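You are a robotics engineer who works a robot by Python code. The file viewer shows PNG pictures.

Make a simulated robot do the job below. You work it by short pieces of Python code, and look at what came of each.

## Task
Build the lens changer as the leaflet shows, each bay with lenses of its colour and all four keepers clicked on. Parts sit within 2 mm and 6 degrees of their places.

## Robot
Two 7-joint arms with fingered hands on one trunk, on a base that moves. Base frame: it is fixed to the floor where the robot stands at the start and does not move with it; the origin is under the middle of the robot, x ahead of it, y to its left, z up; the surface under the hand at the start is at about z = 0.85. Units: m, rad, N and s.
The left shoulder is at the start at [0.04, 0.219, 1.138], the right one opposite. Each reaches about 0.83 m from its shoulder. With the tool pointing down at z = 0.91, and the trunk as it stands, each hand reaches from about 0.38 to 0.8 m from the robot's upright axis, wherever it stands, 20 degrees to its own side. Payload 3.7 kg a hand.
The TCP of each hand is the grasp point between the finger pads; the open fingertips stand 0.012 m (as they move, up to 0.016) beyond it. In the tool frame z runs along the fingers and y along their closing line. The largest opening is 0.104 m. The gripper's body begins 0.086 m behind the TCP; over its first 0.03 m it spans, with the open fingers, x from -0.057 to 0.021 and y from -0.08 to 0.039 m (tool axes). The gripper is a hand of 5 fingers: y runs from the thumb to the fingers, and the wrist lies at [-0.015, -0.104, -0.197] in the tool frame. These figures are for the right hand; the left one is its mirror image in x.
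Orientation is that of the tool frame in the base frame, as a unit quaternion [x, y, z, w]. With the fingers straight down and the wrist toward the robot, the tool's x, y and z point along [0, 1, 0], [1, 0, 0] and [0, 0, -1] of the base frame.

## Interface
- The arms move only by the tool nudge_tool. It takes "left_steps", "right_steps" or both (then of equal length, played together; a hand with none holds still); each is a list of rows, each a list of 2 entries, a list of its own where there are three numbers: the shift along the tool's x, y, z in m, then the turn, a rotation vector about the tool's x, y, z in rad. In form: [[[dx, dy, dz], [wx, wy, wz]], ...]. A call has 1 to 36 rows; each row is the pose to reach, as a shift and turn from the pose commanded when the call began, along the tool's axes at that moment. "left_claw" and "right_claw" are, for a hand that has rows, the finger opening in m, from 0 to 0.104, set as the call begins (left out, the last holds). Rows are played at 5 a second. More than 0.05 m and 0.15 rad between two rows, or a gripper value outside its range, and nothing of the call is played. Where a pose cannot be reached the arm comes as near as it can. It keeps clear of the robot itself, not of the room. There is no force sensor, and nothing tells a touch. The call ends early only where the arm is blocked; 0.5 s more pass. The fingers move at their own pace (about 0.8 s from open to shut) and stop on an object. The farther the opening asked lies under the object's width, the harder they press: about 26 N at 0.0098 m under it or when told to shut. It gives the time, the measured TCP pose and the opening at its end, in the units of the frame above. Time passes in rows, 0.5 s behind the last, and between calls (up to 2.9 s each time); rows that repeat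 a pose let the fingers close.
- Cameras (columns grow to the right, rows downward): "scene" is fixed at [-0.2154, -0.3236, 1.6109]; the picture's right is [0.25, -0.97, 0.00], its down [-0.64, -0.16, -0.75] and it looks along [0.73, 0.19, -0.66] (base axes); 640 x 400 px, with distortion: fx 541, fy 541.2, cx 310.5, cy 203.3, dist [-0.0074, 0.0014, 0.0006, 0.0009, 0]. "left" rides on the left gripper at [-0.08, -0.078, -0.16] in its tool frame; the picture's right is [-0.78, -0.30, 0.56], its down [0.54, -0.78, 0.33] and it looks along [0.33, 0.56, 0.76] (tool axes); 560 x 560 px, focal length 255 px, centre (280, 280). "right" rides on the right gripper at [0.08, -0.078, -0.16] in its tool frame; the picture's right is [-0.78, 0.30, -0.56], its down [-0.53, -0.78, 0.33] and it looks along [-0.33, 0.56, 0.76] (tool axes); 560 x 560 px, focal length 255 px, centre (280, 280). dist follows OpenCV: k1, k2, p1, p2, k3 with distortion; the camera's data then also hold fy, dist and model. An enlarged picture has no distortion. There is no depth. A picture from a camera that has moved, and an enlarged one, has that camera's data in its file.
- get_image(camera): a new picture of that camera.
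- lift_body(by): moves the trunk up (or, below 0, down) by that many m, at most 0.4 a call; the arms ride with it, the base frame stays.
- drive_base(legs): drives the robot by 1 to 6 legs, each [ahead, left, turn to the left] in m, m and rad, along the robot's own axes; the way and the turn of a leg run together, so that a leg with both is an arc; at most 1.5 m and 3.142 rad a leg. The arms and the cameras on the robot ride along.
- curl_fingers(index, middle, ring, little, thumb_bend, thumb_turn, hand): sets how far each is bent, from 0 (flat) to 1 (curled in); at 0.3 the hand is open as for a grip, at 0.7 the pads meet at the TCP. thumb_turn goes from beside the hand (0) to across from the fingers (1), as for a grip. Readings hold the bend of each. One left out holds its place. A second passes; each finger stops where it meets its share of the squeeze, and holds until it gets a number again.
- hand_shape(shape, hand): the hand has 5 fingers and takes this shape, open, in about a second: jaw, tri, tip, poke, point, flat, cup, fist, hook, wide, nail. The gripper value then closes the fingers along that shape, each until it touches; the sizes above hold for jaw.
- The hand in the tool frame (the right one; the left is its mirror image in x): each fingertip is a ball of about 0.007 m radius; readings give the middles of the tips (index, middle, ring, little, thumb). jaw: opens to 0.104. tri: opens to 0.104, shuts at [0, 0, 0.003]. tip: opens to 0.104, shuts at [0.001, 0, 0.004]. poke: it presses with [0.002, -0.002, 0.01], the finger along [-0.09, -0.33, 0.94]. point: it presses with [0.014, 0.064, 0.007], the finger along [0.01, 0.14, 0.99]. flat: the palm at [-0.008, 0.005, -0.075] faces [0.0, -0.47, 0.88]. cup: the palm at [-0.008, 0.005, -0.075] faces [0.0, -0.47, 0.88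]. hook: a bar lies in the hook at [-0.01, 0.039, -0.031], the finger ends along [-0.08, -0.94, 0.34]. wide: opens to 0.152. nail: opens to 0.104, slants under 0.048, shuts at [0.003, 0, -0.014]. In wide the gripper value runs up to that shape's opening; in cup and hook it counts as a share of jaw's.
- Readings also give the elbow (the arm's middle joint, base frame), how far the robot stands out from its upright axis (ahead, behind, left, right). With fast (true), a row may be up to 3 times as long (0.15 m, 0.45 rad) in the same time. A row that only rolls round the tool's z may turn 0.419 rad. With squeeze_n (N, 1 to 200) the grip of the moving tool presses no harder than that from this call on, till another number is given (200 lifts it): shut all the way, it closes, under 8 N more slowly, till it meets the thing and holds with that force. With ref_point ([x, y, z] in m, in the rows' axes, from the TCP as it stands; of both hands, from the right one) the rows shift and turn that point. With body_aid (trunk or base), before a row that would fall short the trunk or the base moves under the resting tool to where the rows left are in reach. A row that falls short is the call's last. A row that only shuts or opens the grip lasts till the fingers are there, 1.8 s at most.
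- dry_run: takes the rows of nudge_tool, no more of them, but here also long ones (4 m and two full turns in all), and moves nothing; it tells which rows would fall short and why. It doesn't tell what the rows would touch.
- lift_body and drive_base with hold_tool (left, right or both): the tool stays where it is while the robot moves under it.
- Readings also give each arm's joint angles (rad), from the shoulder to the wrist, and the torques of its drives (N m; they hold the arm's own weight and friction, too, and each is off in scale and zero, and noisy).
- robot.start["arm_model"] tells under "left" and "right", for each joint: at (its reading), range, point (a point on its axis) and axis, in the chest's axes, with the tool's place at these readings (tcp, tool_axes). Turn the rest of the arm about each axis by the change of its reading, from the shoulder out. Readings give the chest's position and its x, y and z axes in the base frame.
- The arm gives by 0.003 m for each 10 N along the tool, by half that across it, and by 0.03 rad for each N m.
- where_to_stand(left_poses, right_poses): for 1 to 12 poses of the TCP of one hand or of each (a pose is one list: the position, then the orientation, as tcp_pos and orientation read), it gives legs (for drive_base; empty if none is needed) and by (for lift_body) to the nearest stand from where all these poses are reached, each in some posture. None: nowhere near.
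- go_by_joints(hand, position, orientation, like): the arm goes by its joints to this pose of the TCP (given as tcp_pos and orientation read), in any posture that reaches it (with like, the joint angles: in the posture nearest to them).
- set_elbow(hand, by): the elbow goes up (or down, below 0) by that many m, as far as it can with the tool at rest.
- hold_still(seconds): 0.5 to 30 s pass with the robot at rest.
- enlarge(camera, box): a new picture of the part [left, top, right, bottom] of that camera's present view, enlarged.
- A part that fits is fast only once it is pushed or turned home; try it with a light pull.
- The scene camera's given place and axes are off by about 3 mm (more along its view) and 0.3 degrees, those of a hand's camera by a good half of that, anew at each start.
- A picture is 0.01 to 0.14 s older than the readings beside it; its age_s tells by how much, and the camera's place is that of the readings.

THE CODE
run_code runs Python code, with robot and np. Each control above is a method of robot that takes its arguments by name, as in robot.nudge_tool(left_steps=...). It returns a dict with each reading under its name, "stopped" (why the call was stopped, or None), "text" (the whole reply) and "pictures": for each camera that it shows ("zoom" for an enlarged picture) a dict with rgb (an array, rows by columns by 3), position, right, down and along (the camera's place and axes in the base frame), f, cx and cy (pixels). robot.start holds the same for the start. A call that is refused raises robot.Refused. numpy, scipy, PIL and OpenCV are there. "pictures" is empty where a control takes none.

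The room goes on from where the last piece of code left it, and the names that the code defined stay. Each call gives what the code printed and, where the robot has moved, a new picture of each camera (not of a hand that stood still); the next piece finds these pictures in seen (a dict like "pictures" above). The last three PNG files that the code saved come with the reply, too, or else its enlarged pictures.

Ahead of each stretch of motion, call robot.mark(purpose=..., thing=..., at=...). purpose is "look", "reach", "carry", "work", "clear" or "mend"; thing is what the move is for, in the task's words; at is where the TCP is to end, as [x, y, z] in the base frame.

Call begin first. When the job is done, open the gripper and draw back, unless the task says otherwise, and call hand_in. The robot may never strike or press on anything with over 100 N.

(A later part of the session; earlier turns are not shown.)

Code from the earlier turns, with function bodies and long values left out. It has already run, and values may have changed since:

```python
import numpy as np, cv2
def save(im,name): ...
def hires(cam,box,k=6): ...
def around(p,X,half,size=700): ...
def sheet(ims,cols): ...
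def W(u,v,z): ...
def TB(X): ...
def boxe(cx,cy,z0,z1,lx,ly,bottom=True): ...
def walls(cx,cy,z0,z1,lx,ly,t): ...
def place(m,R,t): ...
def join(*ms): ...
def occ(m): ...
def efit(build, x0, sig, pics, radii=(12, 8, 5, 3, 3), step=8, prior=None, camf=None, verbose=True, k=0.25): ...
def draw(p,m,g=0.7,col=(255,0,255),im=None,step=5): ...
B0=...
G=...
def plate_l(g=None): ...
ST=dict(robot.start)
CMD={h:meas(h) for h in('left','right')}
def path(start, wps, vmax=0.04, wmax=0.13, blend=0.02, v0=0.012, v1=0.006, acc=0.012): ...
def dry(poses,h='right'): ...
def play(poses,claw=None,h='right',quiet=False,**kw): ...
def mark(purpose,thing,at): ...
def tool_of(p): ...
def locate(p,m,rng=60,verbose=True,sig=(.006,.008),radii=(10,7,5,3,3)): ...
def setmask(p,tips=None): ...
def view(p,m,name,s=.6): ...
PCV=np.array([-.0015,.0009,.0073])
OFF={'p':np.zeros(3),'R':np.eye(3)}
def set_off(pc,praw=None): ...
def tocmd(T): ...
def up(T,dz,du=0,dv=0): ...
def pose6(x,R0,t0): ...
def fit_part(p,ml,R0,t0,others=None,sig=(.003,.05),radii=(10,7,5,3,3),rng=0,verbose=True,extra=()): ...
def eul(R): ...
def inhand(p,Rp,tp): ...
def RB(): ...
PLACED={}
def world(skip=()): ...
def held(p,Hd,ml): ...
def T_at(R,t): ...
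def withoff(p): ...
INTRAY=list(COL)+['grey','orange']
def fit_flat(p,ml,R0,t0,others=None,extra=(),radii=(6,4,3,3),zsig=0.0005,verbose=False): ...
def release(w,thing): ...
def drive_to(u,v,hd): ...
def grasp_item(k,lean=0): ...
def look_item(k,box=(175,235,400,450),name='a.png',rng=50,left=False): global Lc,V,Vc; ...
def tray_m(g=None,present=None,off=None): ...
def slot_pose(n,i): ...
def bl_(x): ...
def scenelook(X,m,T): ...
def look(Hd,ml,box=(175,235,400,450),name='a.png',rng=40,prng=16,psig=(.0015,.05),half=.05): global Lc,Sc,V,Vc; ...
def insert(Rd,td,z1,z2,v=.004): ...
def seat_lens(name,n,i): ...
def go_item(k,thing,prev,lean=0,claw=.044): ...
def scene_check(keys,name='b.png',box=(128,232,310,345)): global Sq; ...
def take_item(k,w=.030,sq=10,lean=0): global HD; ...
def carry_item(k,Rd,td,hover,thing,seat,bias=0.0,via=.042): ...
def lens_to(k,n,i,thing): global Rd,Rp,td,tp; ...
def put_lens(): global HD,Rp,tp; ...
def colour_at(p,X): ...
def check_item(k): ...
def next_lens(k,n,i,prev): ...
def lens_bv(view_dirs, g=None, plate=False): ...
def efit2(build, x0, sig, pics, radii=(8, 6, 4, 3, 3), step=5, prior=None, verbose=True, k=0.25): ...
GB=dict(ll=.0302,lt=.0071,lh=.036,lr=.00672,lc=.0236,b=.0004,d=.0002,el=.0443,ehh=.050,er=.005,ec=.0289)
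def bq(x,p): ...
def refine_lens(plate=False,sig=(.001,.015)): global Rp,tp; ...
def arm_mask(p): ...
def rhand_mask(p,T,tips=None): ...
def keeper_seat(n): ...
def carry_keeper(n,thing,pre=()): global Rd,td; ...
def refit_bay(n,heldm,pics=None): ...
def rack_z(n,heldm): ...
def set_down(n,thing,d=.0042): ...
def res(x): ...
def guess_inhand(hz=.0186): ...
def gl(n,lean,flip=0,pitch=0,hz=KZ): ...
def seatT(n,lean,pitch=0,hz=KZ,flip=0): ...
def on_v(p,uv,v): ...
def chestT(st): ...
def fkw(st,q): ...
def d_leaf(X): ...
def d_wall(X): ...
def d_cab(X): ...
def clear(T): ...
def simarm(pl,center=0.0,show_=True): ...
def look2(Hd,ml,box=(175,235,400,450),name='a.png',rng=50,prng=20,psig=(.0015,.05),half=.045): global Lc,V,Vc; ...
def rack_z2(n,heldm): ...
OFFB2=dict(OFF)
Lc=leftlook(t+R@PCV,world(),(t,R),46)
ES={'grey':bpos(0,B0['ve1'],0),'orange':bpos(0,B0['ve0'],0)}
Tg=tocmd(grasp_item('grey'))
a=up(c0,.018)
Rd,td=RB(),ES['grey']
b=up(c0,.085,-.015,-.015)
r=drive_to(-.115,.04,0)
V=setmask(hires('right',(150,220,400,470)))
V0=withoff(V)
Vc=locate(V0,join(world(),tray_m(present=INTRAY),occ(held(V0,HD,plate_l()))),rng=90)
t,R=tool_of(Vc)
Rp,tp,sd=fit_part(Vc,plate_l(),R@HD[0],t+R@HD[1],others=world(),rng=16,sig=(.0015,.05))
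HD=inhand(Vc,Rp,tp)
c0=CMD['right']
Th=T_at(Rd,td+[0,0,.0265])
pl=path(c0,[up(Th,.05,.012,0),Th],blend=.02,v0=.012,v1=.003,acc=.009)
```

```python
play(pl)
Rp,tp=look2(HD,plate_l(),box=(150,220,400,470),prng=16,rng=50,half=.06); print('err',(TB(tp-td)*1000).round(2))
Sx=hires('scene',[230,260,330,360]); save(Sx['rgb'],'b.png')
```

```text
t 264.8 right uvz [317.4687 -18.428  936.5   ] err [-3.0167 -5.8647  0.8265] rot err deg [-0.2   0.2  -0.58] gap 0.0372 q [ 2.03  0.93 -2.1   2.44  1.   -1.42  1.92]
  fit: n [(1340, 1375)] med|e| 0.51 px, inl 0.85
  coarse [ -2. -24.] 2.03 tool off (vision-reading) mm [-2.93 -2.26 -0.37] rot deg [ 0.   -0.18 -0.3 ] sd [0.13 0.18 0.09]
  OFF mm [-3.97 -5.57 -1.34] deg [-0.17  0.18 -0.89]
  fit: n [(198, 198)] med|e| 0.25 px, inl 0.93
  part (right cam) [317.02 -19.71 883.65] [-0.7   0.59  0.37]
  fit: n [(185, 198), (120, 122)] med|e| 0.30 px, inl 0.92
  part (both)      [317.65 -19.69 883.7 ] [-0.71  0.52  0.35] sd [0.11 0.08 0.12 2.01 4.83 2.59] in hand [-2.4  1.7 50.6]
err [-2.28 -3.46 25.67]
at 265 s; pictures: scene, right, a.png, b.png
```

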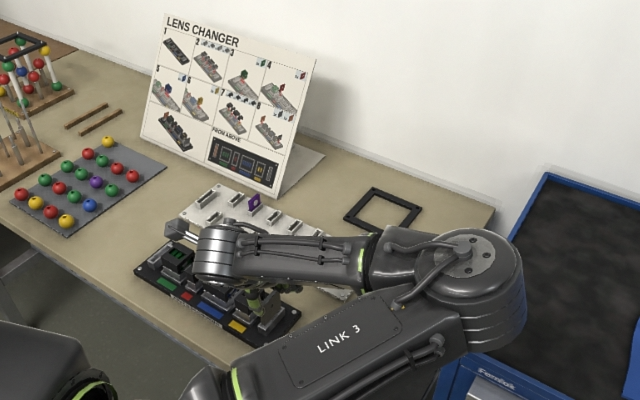

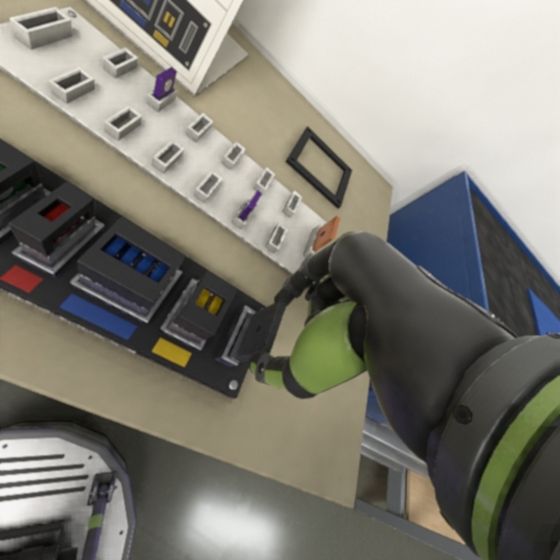

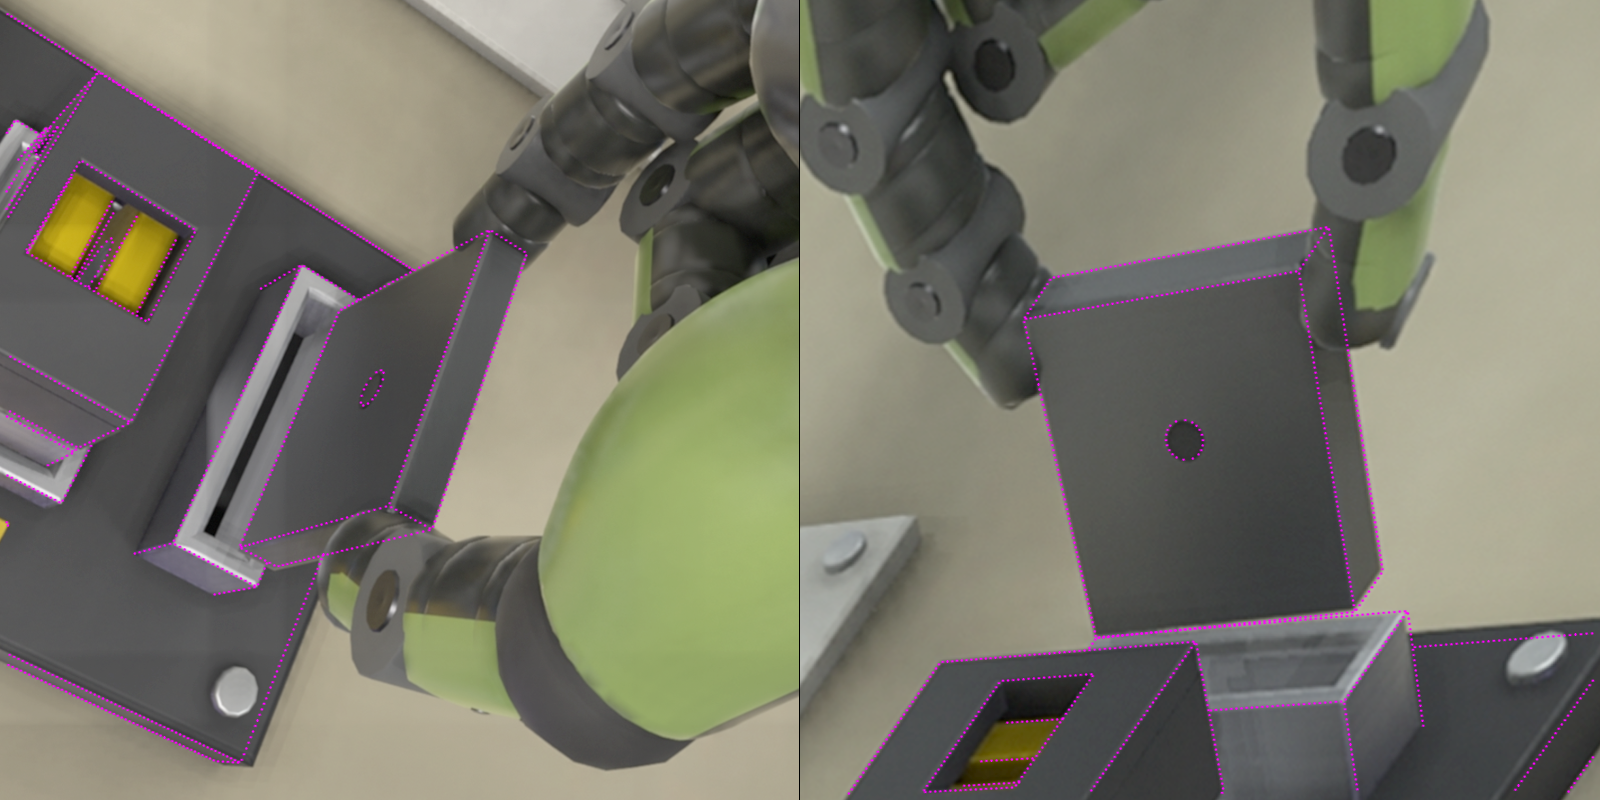

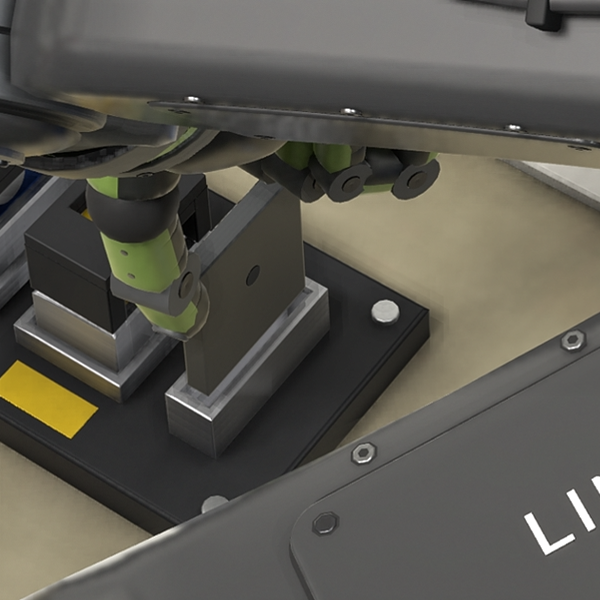

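```python
t,R=tool_of(Vc)
Sc=scenelook(t+R@PCV-[0,0,.02],None,(t,R))
wm=world()
def fpl(x):
    g=dict(G); g['el']=x[6]; g['ehh']=x[7]; g['et']=x[8]; g['ec']=x[9]
    return join(place(plate_l(g),*pose6(x[:6],Rp,tp)),occ(wm))
x,sd=efit(fpl,np.r_[np.zeros(6),G['el'],G['ehh'],G['et'],G['ec']],[.002]*3+[.03]*3+[.001]*4,[Vc,Lc,Sc],(6,4,3,3),6)
Rq,tq=pose6(x[:6],Rp,tp); print((TB(tq)*1000).round(2),eul(Rq),(x[6:]*1000).round(2),(sd*1000).round(2))
def slot_l(): 
    d=B0; return np.array(boxe(0,0,0,d['eh'],d['elen'],d['ew'],False)),walls(0,0,0,d['eh'],d['elen'],d['ew'],d['wall'])
for pics in ([Vc],[Vc,Lc,Sc]):
    oth=join(*[place(*v) for v in PLACED.values()],place(plate_l(),Rq,tq))
    R2,t2=fit_flat(pics[0],slot_l(),RB(),ES['grey'],oth,pics[1:],(5,4,3,3),zsig=.0001,verbose=True); print('slot',(TB(t2)*1000).round(2),eul(R2))
X=tq+[0,0,.01]
save(sheet([draw(around(P,X,.045,620),join(wm,place(plate_l(),Rq,tq))) for P in(Vc,Lc,Sc)],3),'a.png')
```

```text
fit: n [(193, 199), (120, 122), (90, 91)] med|e| 0.27 px, inl 0.84
[317.07 -19.18 884.89] [-0.79  0.7   0.25] [44.11 49.48  6.87 27.99] [0.1  0.07 0.14 2.32 4.46 2.41 0.15 0.18 0.05 0.21]
  fit: n [(101, 101)] med|e| 0.13 px, inl 0.89
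slot [319.9  -16.28 858.04] [ 0.    0.   -0.19]
  fit: n [(101, 101), (51, 51), (53, 53)] med|e| 0.17 px, inl 0.86
slot [319.89 -16.26 858.08] [ 0.    0.   -0.18]
at 265 s; pictures: a.png
```

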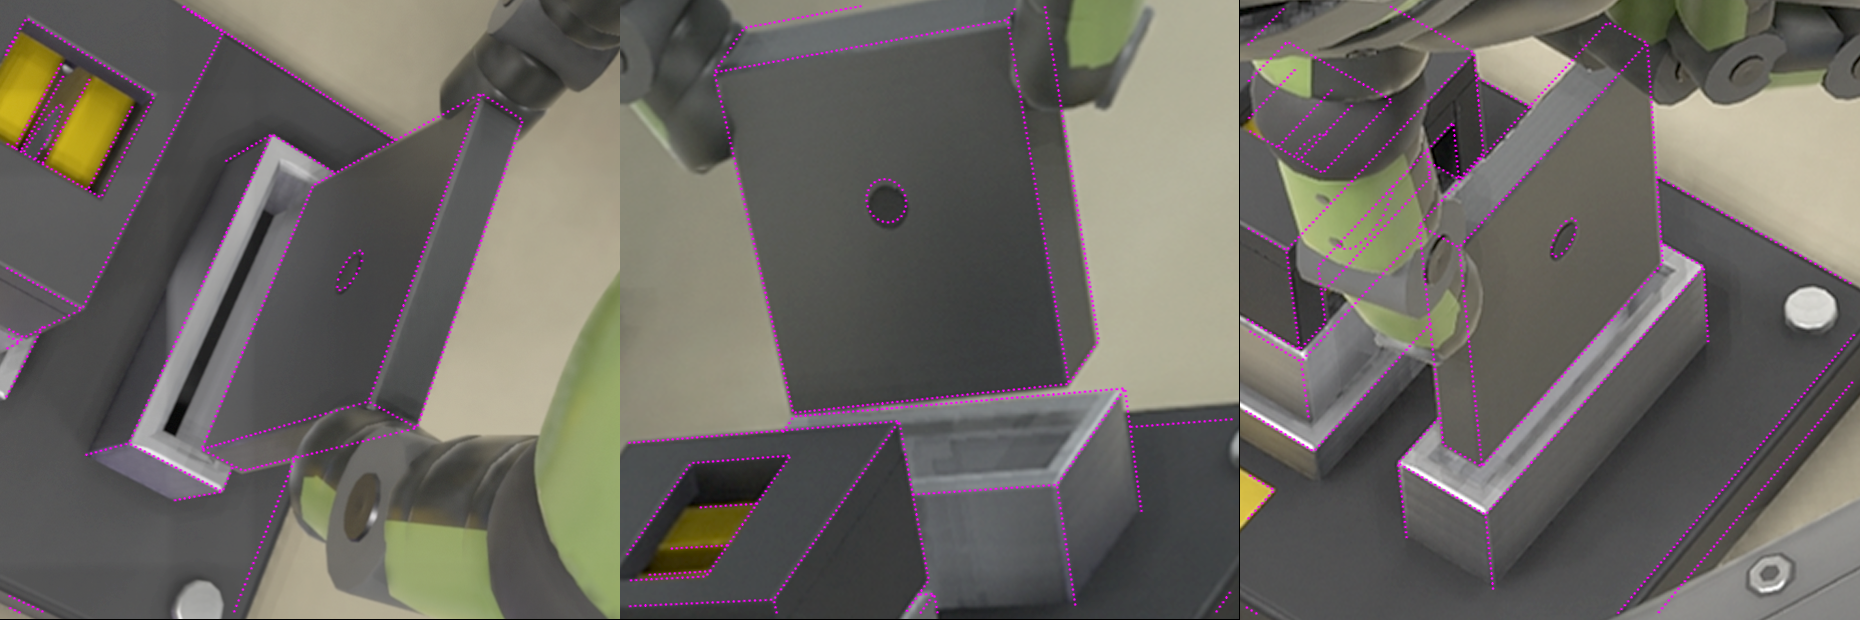

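```python
G['ec']=.0284; GB['ec']=.0286
HD=inhand(Vc,Rq,(tq+tp)/2)
play(path(CMD['right'],[T_at(Rd,td+[0,0,.022])],v0=.003,v1=.002,vmax=.004))
def look3(Hd,ml,box=(150,220,400,470),rng=40,prng=10,half=.04):
    global Sc
    Rp,tp=look2(Hd,ml,box=box,rng=rng,prng=prng)
    t,R=tool_of(Vc); Sc=scenelook(t+R@PCV-[0,0,.02],None,(t,R)); wm=world()
    R1,t1,sd=fit_part(Vc,ml,Rp,tp,others=wm,extra=[Sc],radii=(8,6,4,3,3)); print('  part (right+scene)',(TB(t1)*1000).round(2),eul(R1))
    Rp,tp,sd=fit_part(Vc,ml,R1,t1,others=wm,extra=[Lc,Sc],radii=(6,4,3,3)); print('  part (all)        ',(TB(tp)*1000).round(2),eul(Rp),'in hand',(R.T@(tp-t)*1000).round(1))
    X=tp+[0,0,.015]
    save(sheet([draw(around(P,X,half,620),join(wm,place(ml,Rp,tp))) for P in(Vc,Lc,Sc)],3),'a.png')
    save(sheet([around(P,tp,.03,620)['rgb'] for P in(Vc,Lc,Sc)],3),'b.png')
    return Rp,tp
Rp,tp=look3(HD,plate_l()); print('err',(TB(tp-td)*1000).round(2))
```

```text
t 265.6 right uvz [319.7392 -16.4545 931.5   ] err [-2.7119 -6.4157  0.0854] rot err deg [-0.12  0.15 -0.41] gap 0.0372 q [ 2.01  0.93 -2.11  2.44  0.96 -1.41  1.94]
  fit: n [(1376, 1409)] med|e| 0.52 px, inl 0.84
  coarse [0. 8.] 2.13 tool off (vision-reading) mm [0.81 0.54 0.03] rot deg [-0.01 -0.09 -0.21] sd [0.12 0.17 0.08]
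  OFF mm [-3.16 -5.03 -1.31] deg [-0.16  0.05 -0.46]
  fit: n [(198, 199)] med|e| 0.14 px, inl 0.90
  part (right cam) [320.65 -15.92 879.26] [ 0.17 -0.56  0.61]
  fit: n [(194, 198), (106, 107)] med|e| 0.21 px, inl 0.83
  part (both)      [320.81 -15.83 879.54] [ 0.13 -0.12  0.39] sd [0.11 0.09 0.13 2.07 4.88 2.49] in hand [-2.3  1.4 50.5]
  fit: n [(201, 202), (74, 79)] med|e| 0.32 px, inl 0.91
  part (right+scene) [320.34 -15.57 880.29] [ 0.01 -0.44  0.58]
  fit: n [(193, 198), (110, 111), (77, 81)] med|e| 0.37 px, inl 0.83
  part (all)         [320.42 -15.59 880.23] [0.02 0.1  0.32] in hand [-2.1  1.  49.8]
err [ 0.48  0.64 22.19]
at 266 s; pictures: scene, right, a.png, b.png
```

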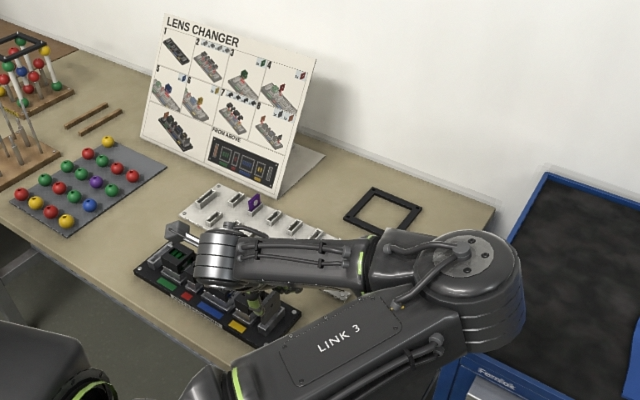

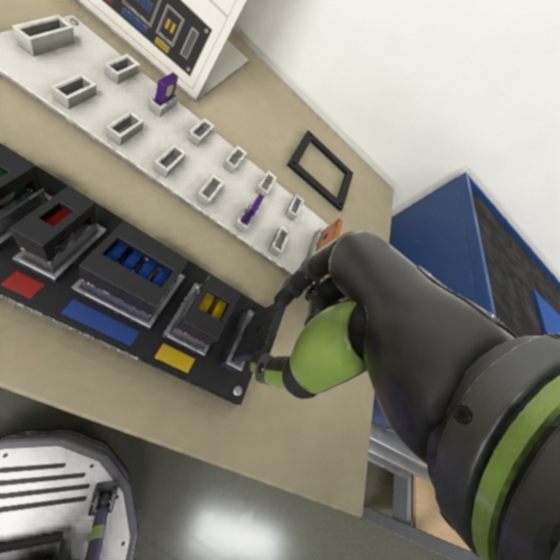

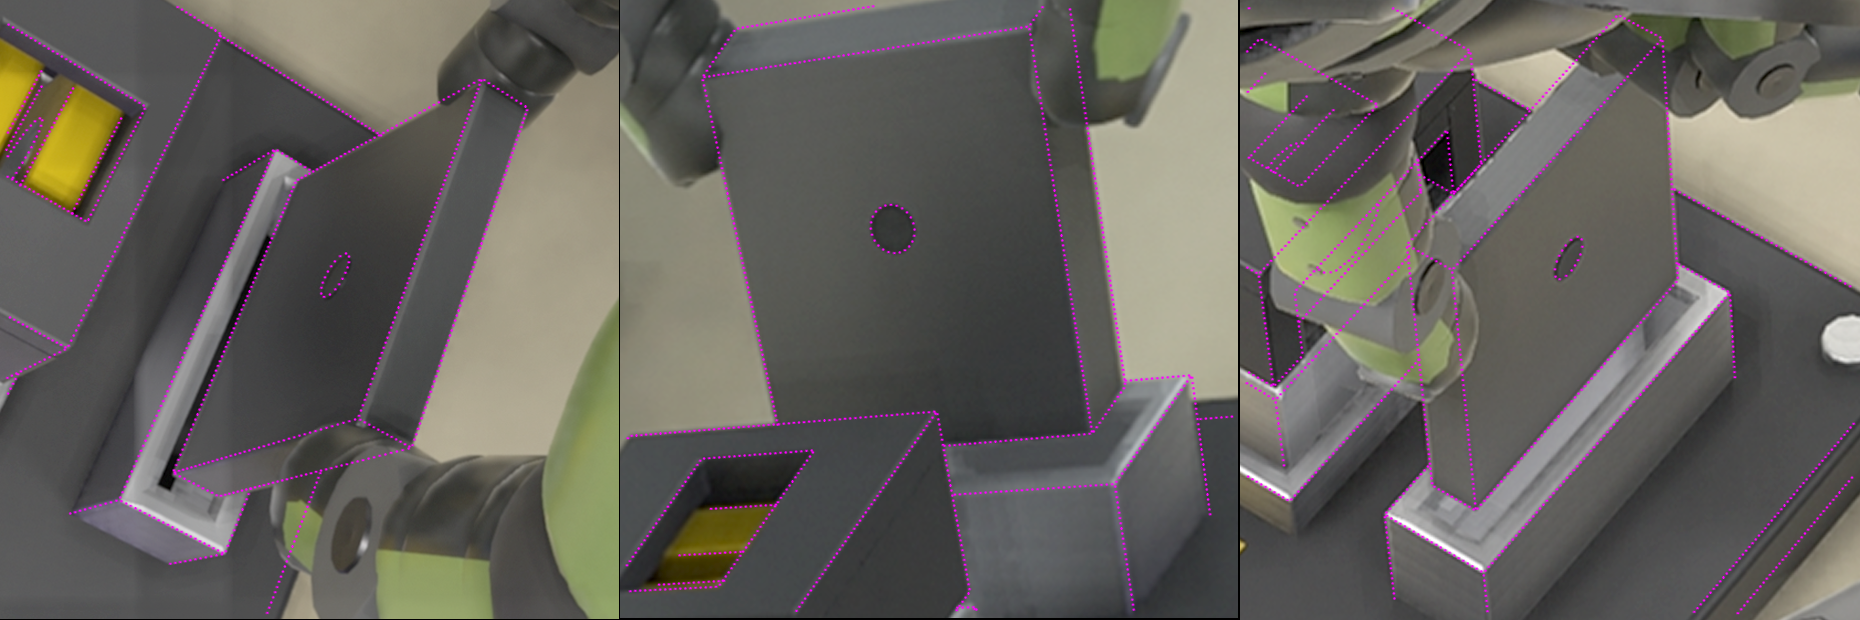

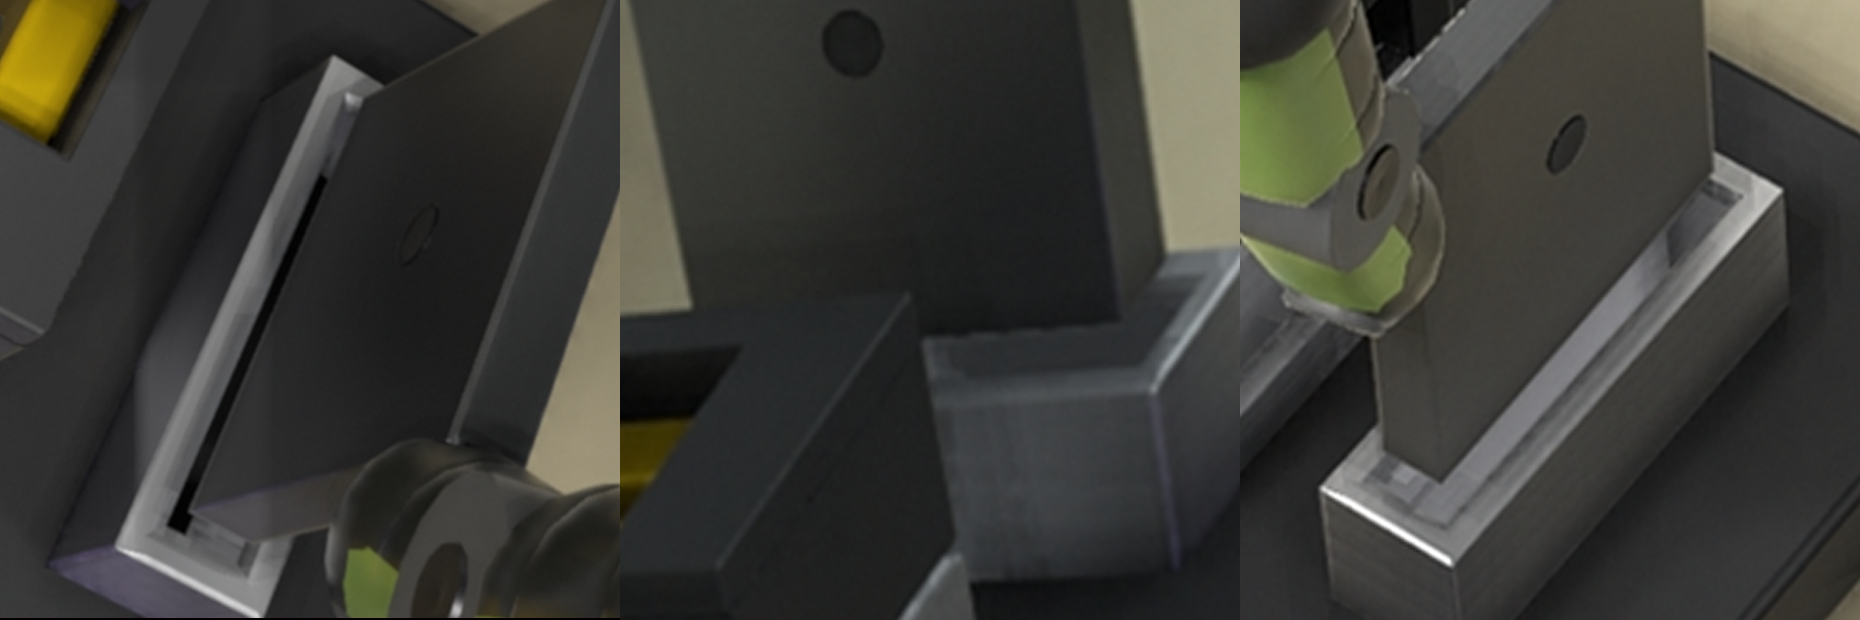

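```python
HD=inhand(Vc,Rp,tp)
insert(Rd,td,.0208,.0005)
print(ST['right_joint torques'])
Rp,tp=look3(HD,plate_l(),prng=0); print('err',(TB(tp-td)*1000).round(2))
```

```text
t 267.3 right uvz [317.7814 -16.6191 909.6   ] err [-4.101  -5.9688 -0.1215] rot err deg [-0.1   0.26 -0.42] gap 0.0377 q [ 1.95  0.91 -2.13  2.44  0.88 -1.42  1.99]
[14.36, -2.18, 6.63, -0.49, -0.52, -0.29, -0.16]
  fit: n [(1446, 1489)] med|e| 0.52 px, inl 0.83
  coarse [4. 2.] 1.92 tool off (vision-reading) mm [-0.33  0.49  1.01] rot deg [-0.01  0.02 -0.29] sd [0.12 0.14 0.07]
  OFF mm [-3.49 -4.54 -0.3 ] deg [-0.12  0.17 -0.61]
  fit: n [(122, 124)] med|e| 0.23 px, inl 0.94
  part (right cam) [319.73 -16.13 858.48] [ 0.17 -0.02 -0.06]
  fit: n [(121, 124), (66, 66)] med|e| 0.35 px, inl 0.95
  part (both)      [319.93 -16.27 859.09] [-0.29 -0.09 -0.09] sd [0.22 0.31 0.14 6.12 7.   3.9 ] in hand [-2.6  1.4 50.3]
  fit: n [(121, 123), (31, 33)] med|e| 0.40 px, inl 0.96
  part (right+scene) [319.26 -16.14 859.76] [-0.55  0.34 -0.11]
  fit: n [(123, 127), (68, 69), (33, 34)] med|e| 0.43 px, inl 0.91
  part (all)         [319.07 -15.75 859.48] [ 0.06  1.07 -0.54] in hand [-2.1  0.6 49.9]
err [-0.86  0.48  1.45]
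at 267 s; pictures: scene, right, a.png, b.png
```

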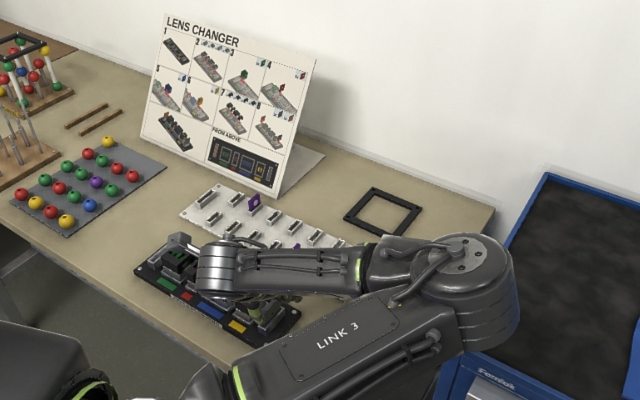

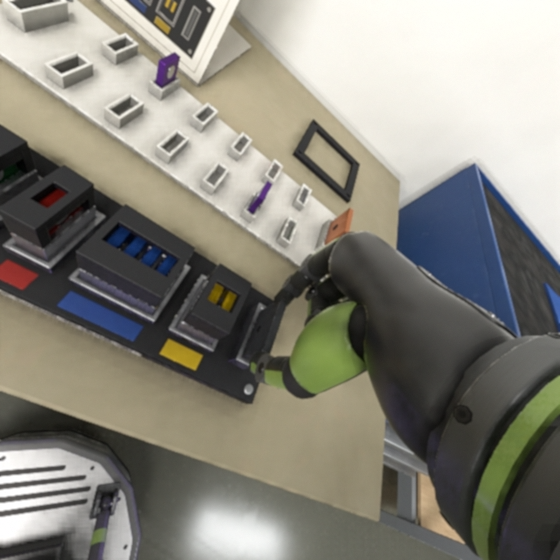

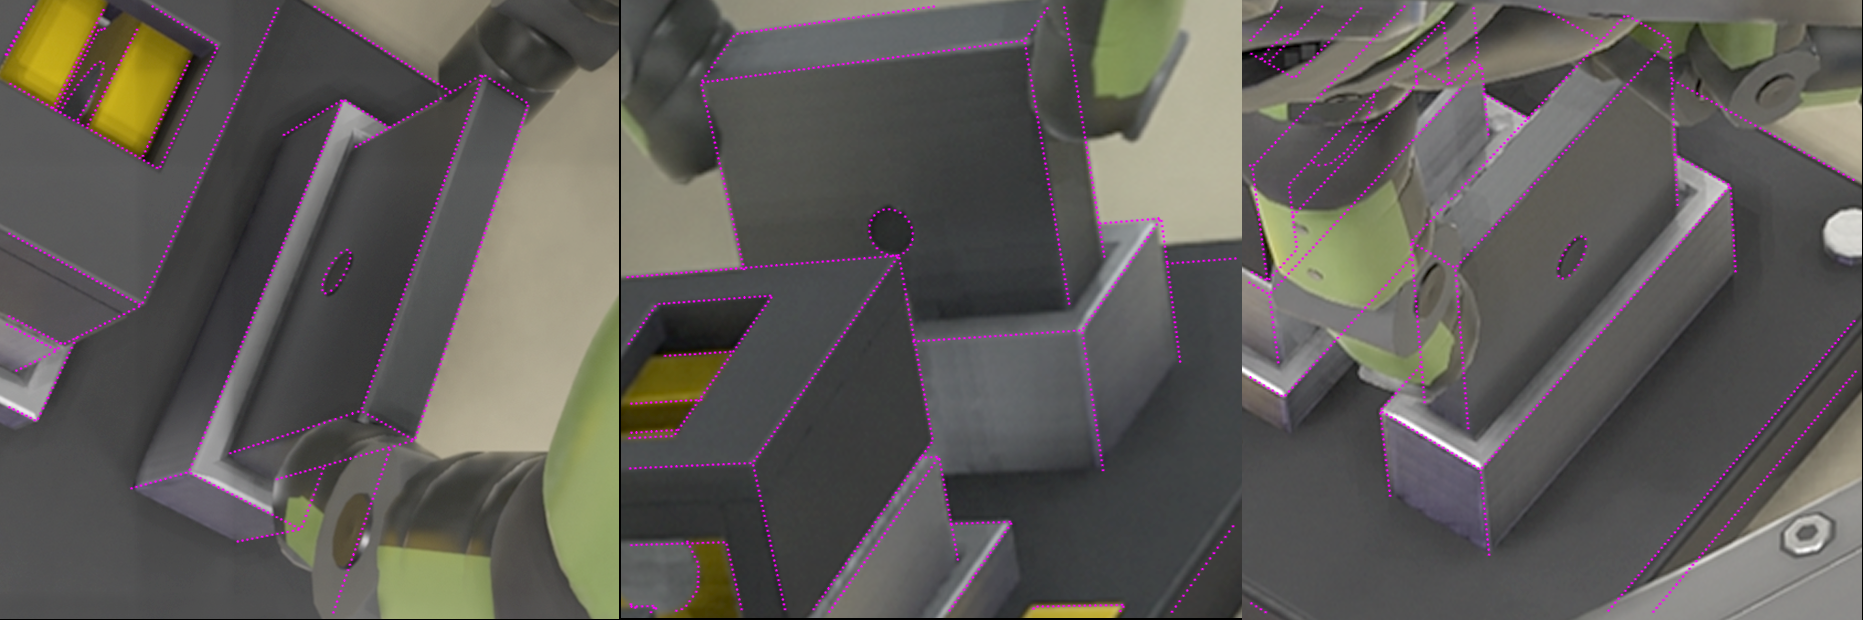

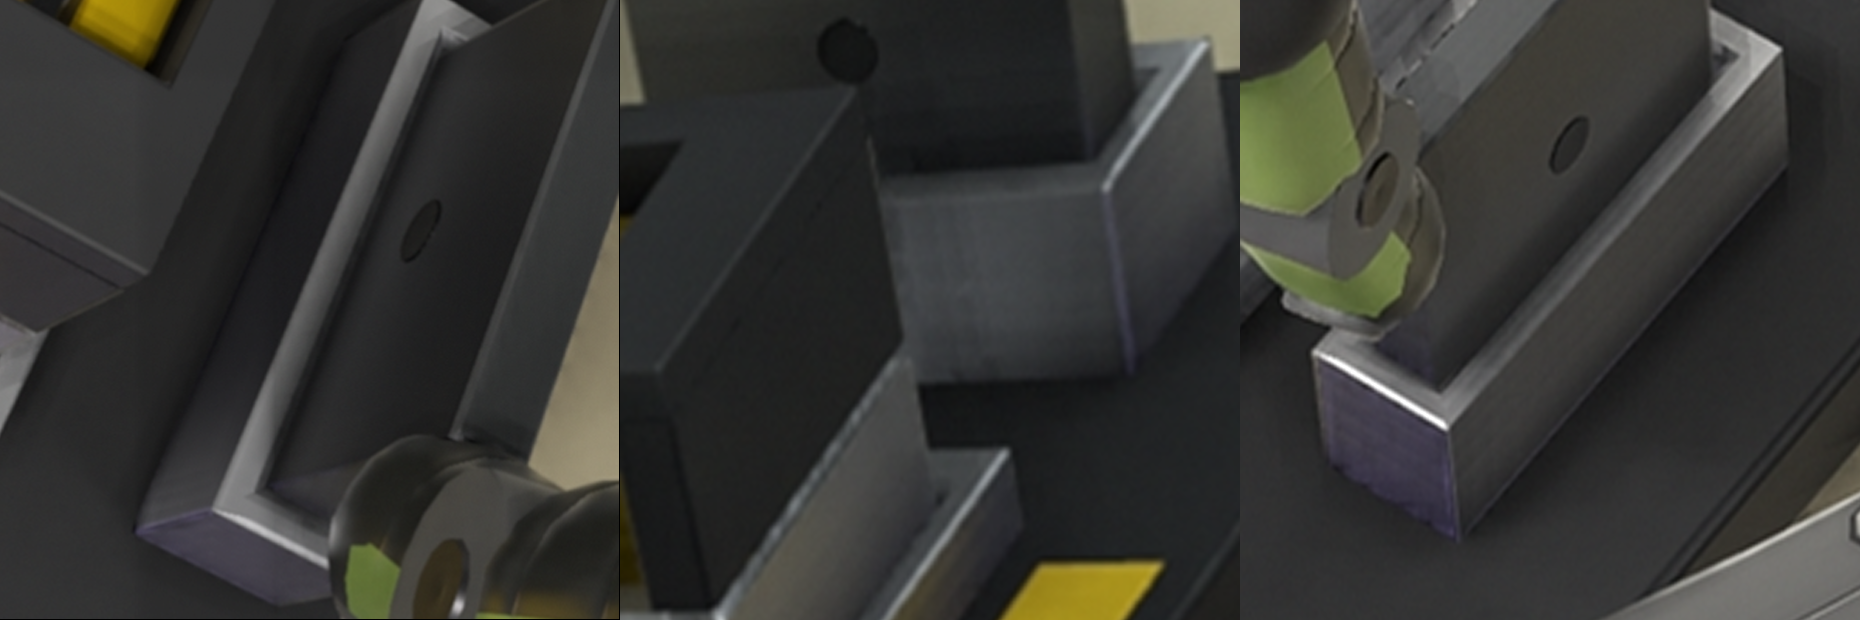

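```python
PLACED['grey']=(plate_l(),RB(),ES['grey']+[0,0,.0014])
G['er']=.00506; GB['er']=.005
OFFR=dict(OFF)
release(.057,'grey end plate')
OFF['p']=W(-.001,-.0055,-.0018)
c0=CMD['right']; Tg=tocmd(grasp_item('orange')); Th=up(Tg,.021)
z=c0[0][2]+.04
pl=path(c0,[up(c0,.04),up(Tg,z-Tg[0][2]),Th],blend=.022,v0=.006,v1=.005); dry(pl)
mark('reach','orange end plate',Tg[0]); play(pl)
look_item('orange',box=(150,220,400,470),rng=70); check_item('orange')
```

```text
9 rows; every row is in reach
right fingertips at the last pose, as now bent (base frame): [[0.475, -0.24, 0.92], [0.435, -0.235, 0.972], [0.427, -0.25, 0.981], [0.421, -0.261, 0.988], [0.406, -0.216, 0.921]]
t 271.0 right uvz [493.2518 -66.688  923.3   ] err [-2.9056 -7.1298 -0.7823] rot err deg [-0.06  0.27 -0.68] gap 0.0587 q [ 1.95  0.98 -2.14  1.84  1.04 -1.08  1.4 ]
  fit: n [(1151, 1159)] med|e| 0.47 px, inl 0.83
  coarse [ 0. -6.] 2.47 tool off (vision-reading) mm [-0.82 -0.43 -0.9 ] rot deg [-0.17 -0.12 -0.13] sd [0.15 0.14 0.1 ]
  OFF mm [-1.82 -5.93 -2.7 ] deg [-0.16  0.29 -0.74]
  fit: n [(189, 191)] med|e| 0.52 px, inl 0.86
  item orange was [496.06 -66.56 851.54] now [496.08 -67.02 851.28] [-0.48 -0.13 -0.02] pinch [495.2 -67.  914.1]
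  colour orange [112.  70.  45.] shift mm 0.53
at 271 s; pictures: scene, right, a.png
```

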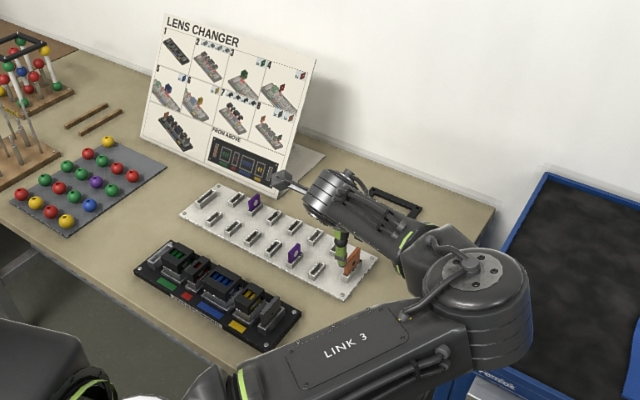

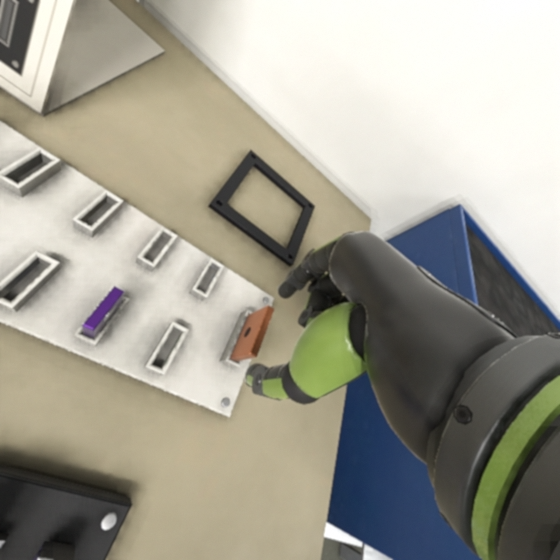

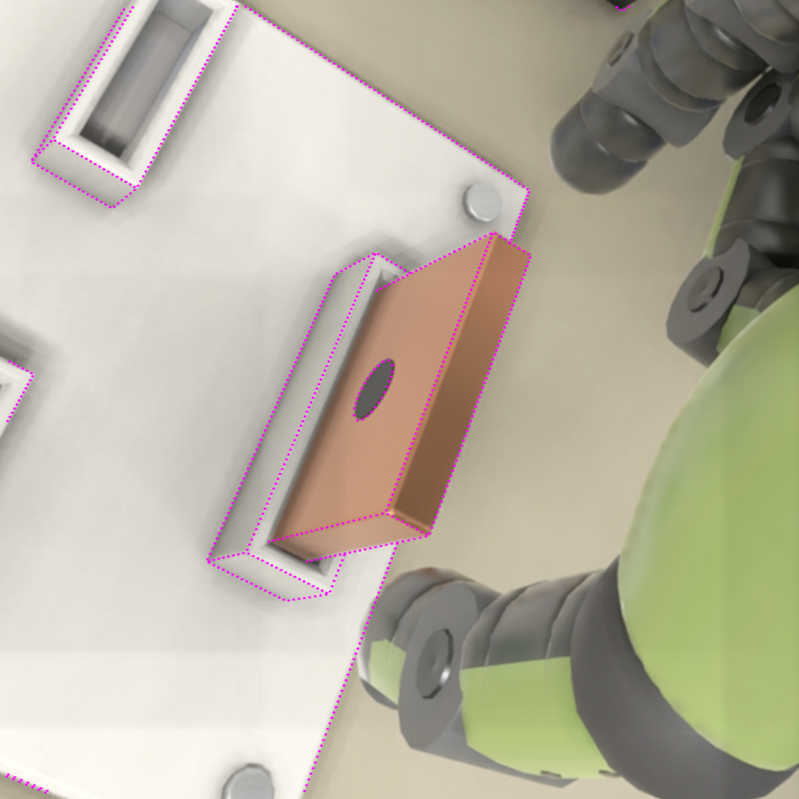

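```python
take_item('orange',w=.044,sq=10)
c0=CMD['right']; a=up(c0,.018)
Rd,td=RB(),ES['orange']
OFF['p']=W(-.0022,-.0028,-.0012); OFF['R']=OFFR['R']
Th=T_at(Rd,td+[0,0,.0265])
mark('carry','orange end plate into the left end slot',T_at(Rd,td+[0,0,.0013])[0])
pl=path(c0,[a],v0=.004,v1=.008,vmax=.008)+path(a,[up(c0,.085),up(Th,.052,.012,0),Th],blend=.02,v0=.012,v1=.003,acc=.009)
for T in pl: print((TB(T[0]+T[1]@HD[1]+OFF['p'])*1000).round(0),end=' ')
dry(pl); play(pl); INTRAY.remove('orange')
Rp,tp=look3(HD,plate_l(),prng=20,rng=60); print('err',(TB(tp-td)*1000).round(2))
```

```text
gap 0.0374 [0.0002, 0.026, 0.0042] [0.0, -0.0287, 0.003]
[496. -64. 858.] [496. -64. 865.] [496. -64. 871.] [496. -64. 886.] [496. -64. 910.] [490. -53. 937.] [473. -20. 938.] [455.  14. 937.] [437.  47. 937.] [419.  81. 937.] [401. 115. 937.] [383. 148. 937.] [365. 182. 937.] [347. 215. 937.] [332. 240. 928.] [325. 242. 906.] [322. 242. 891.] [320. 242. 885.] 18 rows; every row is in reach
right fingertips at the last pose, as now bent (base frame): [[0.407, 0.11, 0.932], [0.376, 0.112, 0.99], [0.367, 0.097, 0.996], [0.363, 0.087, 1.002], [0.356, 0.128, 0.933]]
t 277.9 right uvz [321.8591 240.2542 935.5   ] err [ 0.2454 -5.611   0.0068] rot err deg [ 0.03  0.16 -0.36] gap 0.0377 q [ 1.9   0.05 -1.95  1.7   1.25 -1.43  2.04]
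  fit: n [(1395, 1412)] med|e| 0.49 px, inl 0.90
  coarse [ 2. 16.] 2.21 tool off (vision-reading) mm [ 2.1   1.34 -0.18] rot deg [ 0.01 -0.03  0.01] sd [0.18 0.12 0.15]
  OFF mm [-0.1  -1.46 -1.38] deg [ 0.01  0.1  -0.29]
  fit: n [(183, 212)] med|e| 0.24 px, inl 0.80
  part (right cam) [321.75 243.61 884.57] [0.54 0.03 0.63]
  fit: n [(184, 212), (76, 78)] med|e| 0.38 px, inl 0.82
  part (both)      [321.76 243.55 884.38] [0.55 0.15 0.59] sd [0.14 0.17 0.34 2.04 4.47 2.35] in hand [-1.4  0.3 49.7]
  fit: n [(185, 213), (105, 106)] med|e| 0.30 px, inl 0.79
  part (right+scene) [321.83 243.46 884.13] [0.59 0.13 0.58]
  fit: n [(185, 212), (74, 76), (105, 106)] med|e| 0.33 px, inl 0.82
  part (all)         [321.81 243.46 884.13] [0.58 0.19 0.57] in hand [-1.5  0.3 50. ]
err [ 1.52  1.83 26.1 ]
at 278 s; pictures: scene, right, a.png, b.png
```

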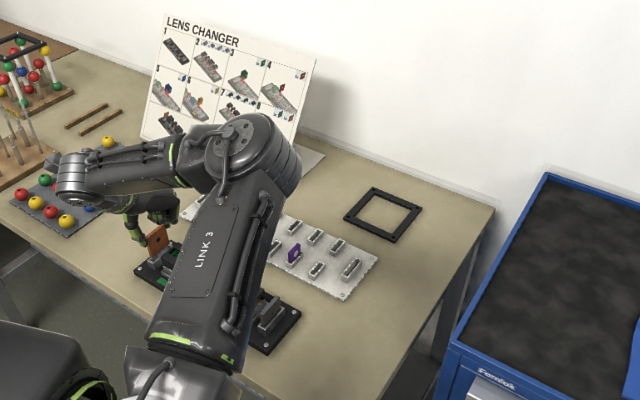

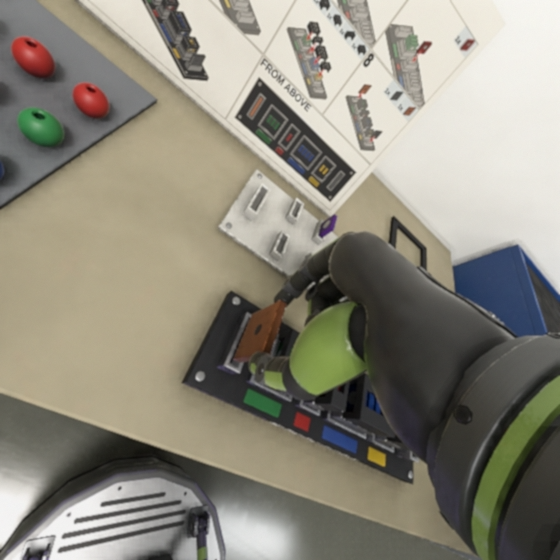

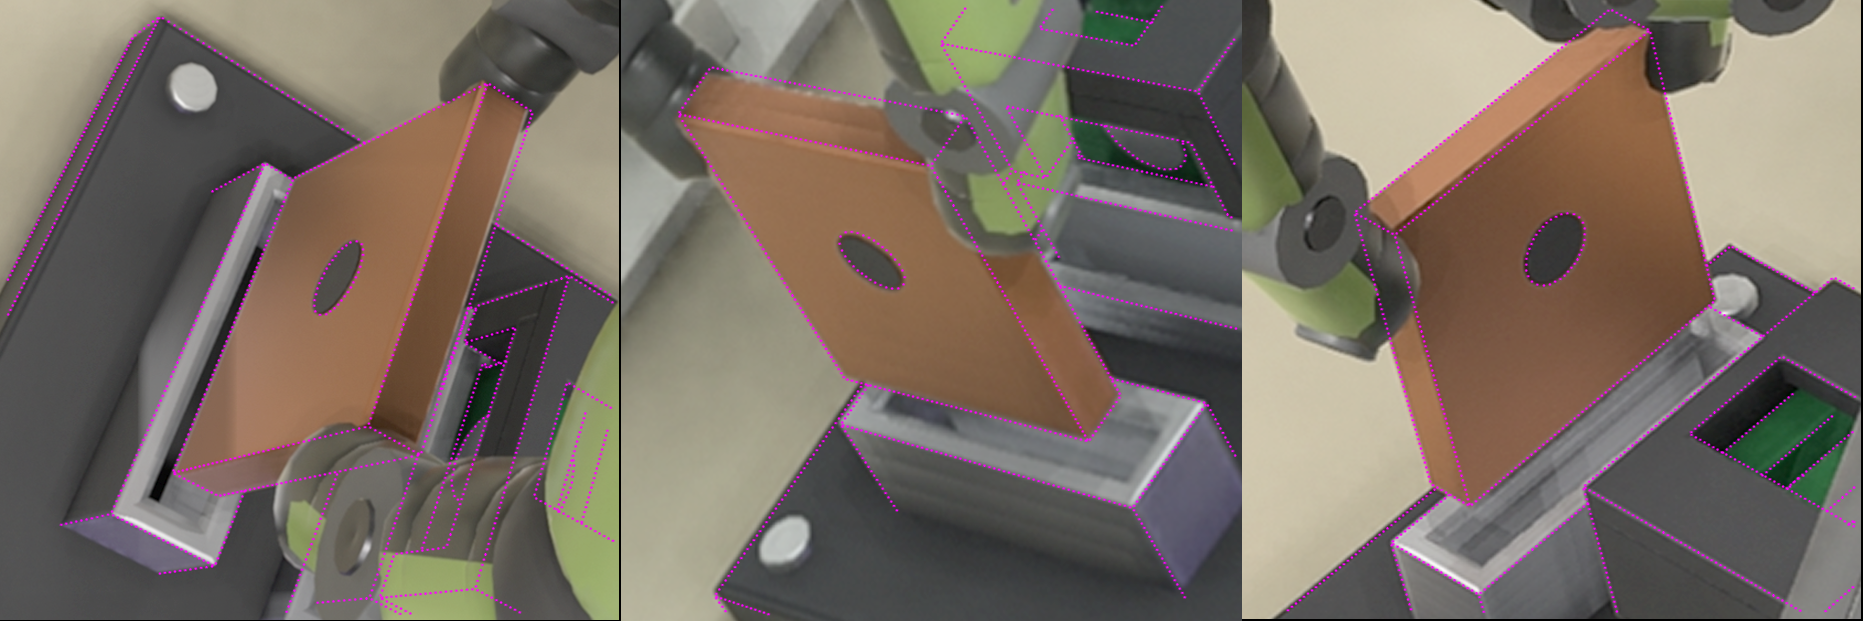

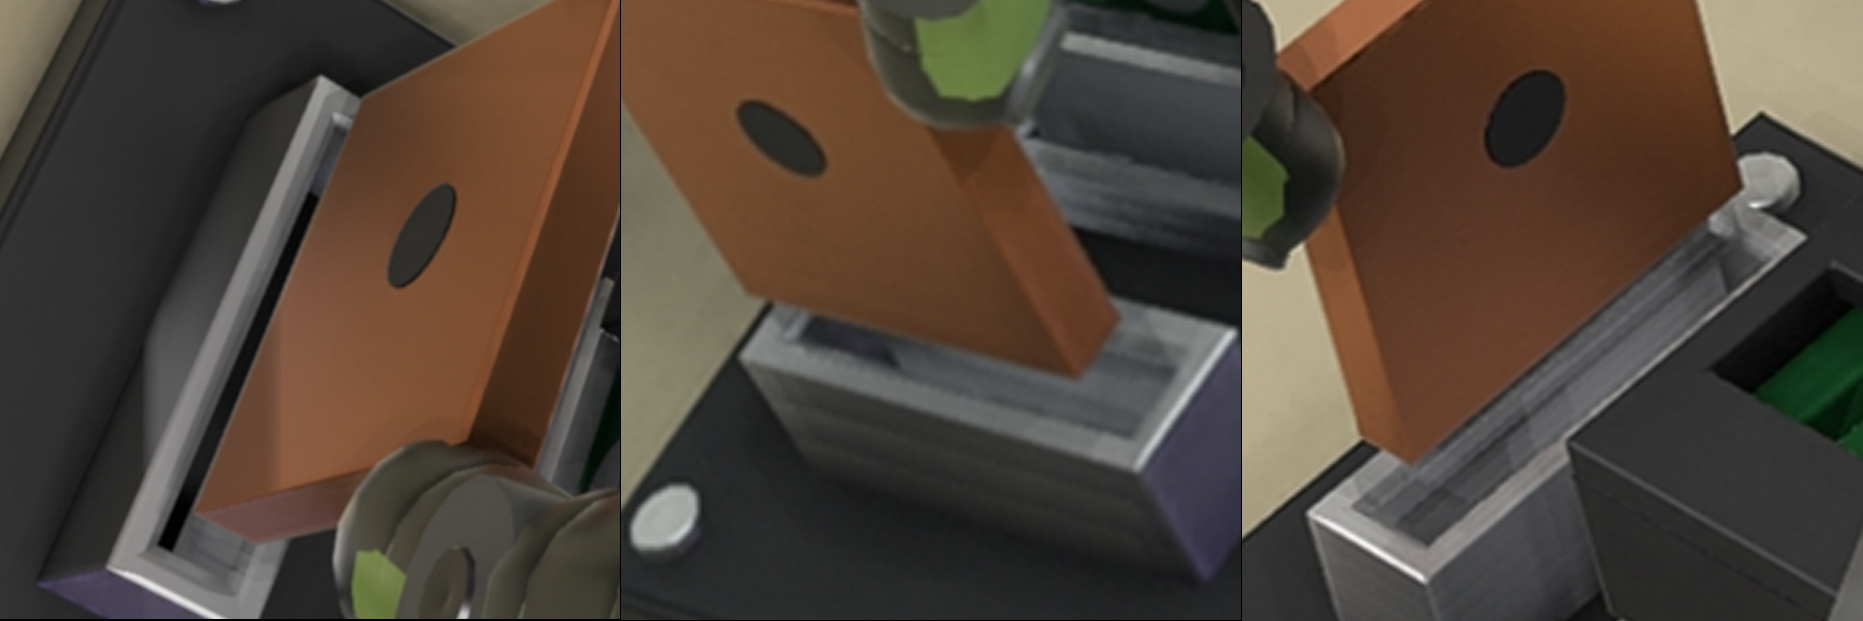

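```python
HD=inhand(Vc,Rp,tp)
insert(Rd,td,.0215,.0005)
print(ST['right_joint torques'])
Rp,tp=look3(HD,plate_l(),prng=0); print('err',(TB(tp-td)*1000).round(2))
```

```text
t 280.0 right uvz [320.0994 238.0376 911.5   ] err [ 0.1547 -6.5053  1.6169] rot err deg [ 0.09  0.01 -0.7 ] gap 0.0372 q [ 1.86  0.02 -1.99  1.69  1.22 -1.42  2.09]
[19.27, 0.16, 7.46, -1.74, -0.59, -0.27, -0.15]
  fit: n [(1181, 1187)] med|e| 0.50 px, inl 0.91
  coarse [-6. -2.] 2.27 tool off (vision-reading) mm [ 0.04 -0.65  0.79] rot deg [-0.04 -0.06 -0.18] sd [0.17 0.13 0.15]
  OFF mm [-0.06 -2.11 -0.59] deg [ 0.03  0.02 -0.66]
  fit: n [(117, 130)] med|e| 0.65 px, inl 0.68
  part (right cam) [320.27 241.6  858.84] [ 0.61  0.59 -0.1 ]
  fit: n [(116, 131), (41, 42)] med|e| 0.56 px, inl 0.79
  part (both)      [319.03 241.91 859.81] [ 0.38  2.18 -0.76] sd [ 0.42  0.39  0.61  5.28 11.22  4.88] in hand [-0.6 -1.  49.5]
  fit: n [(120, 131), (63, 64)] med|e| 0.73 px, inl 0.72
  part (right+scene) [318.86 241.76 859.87] [ 0.05  2.47 -0.66]
  fit: n [(122, 131), (41, 41), (63, 64)] med|e| 0.65 px, inl 0.76
  part (all)         [318.85 241.77 859.88] [ 0.06  2.49 -0.71] in hand [-0.7 -1.2 49.4]
err [-1.45  0.14  1.84]
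at 280 s; pictures: scene, right, a.png, b.png
```

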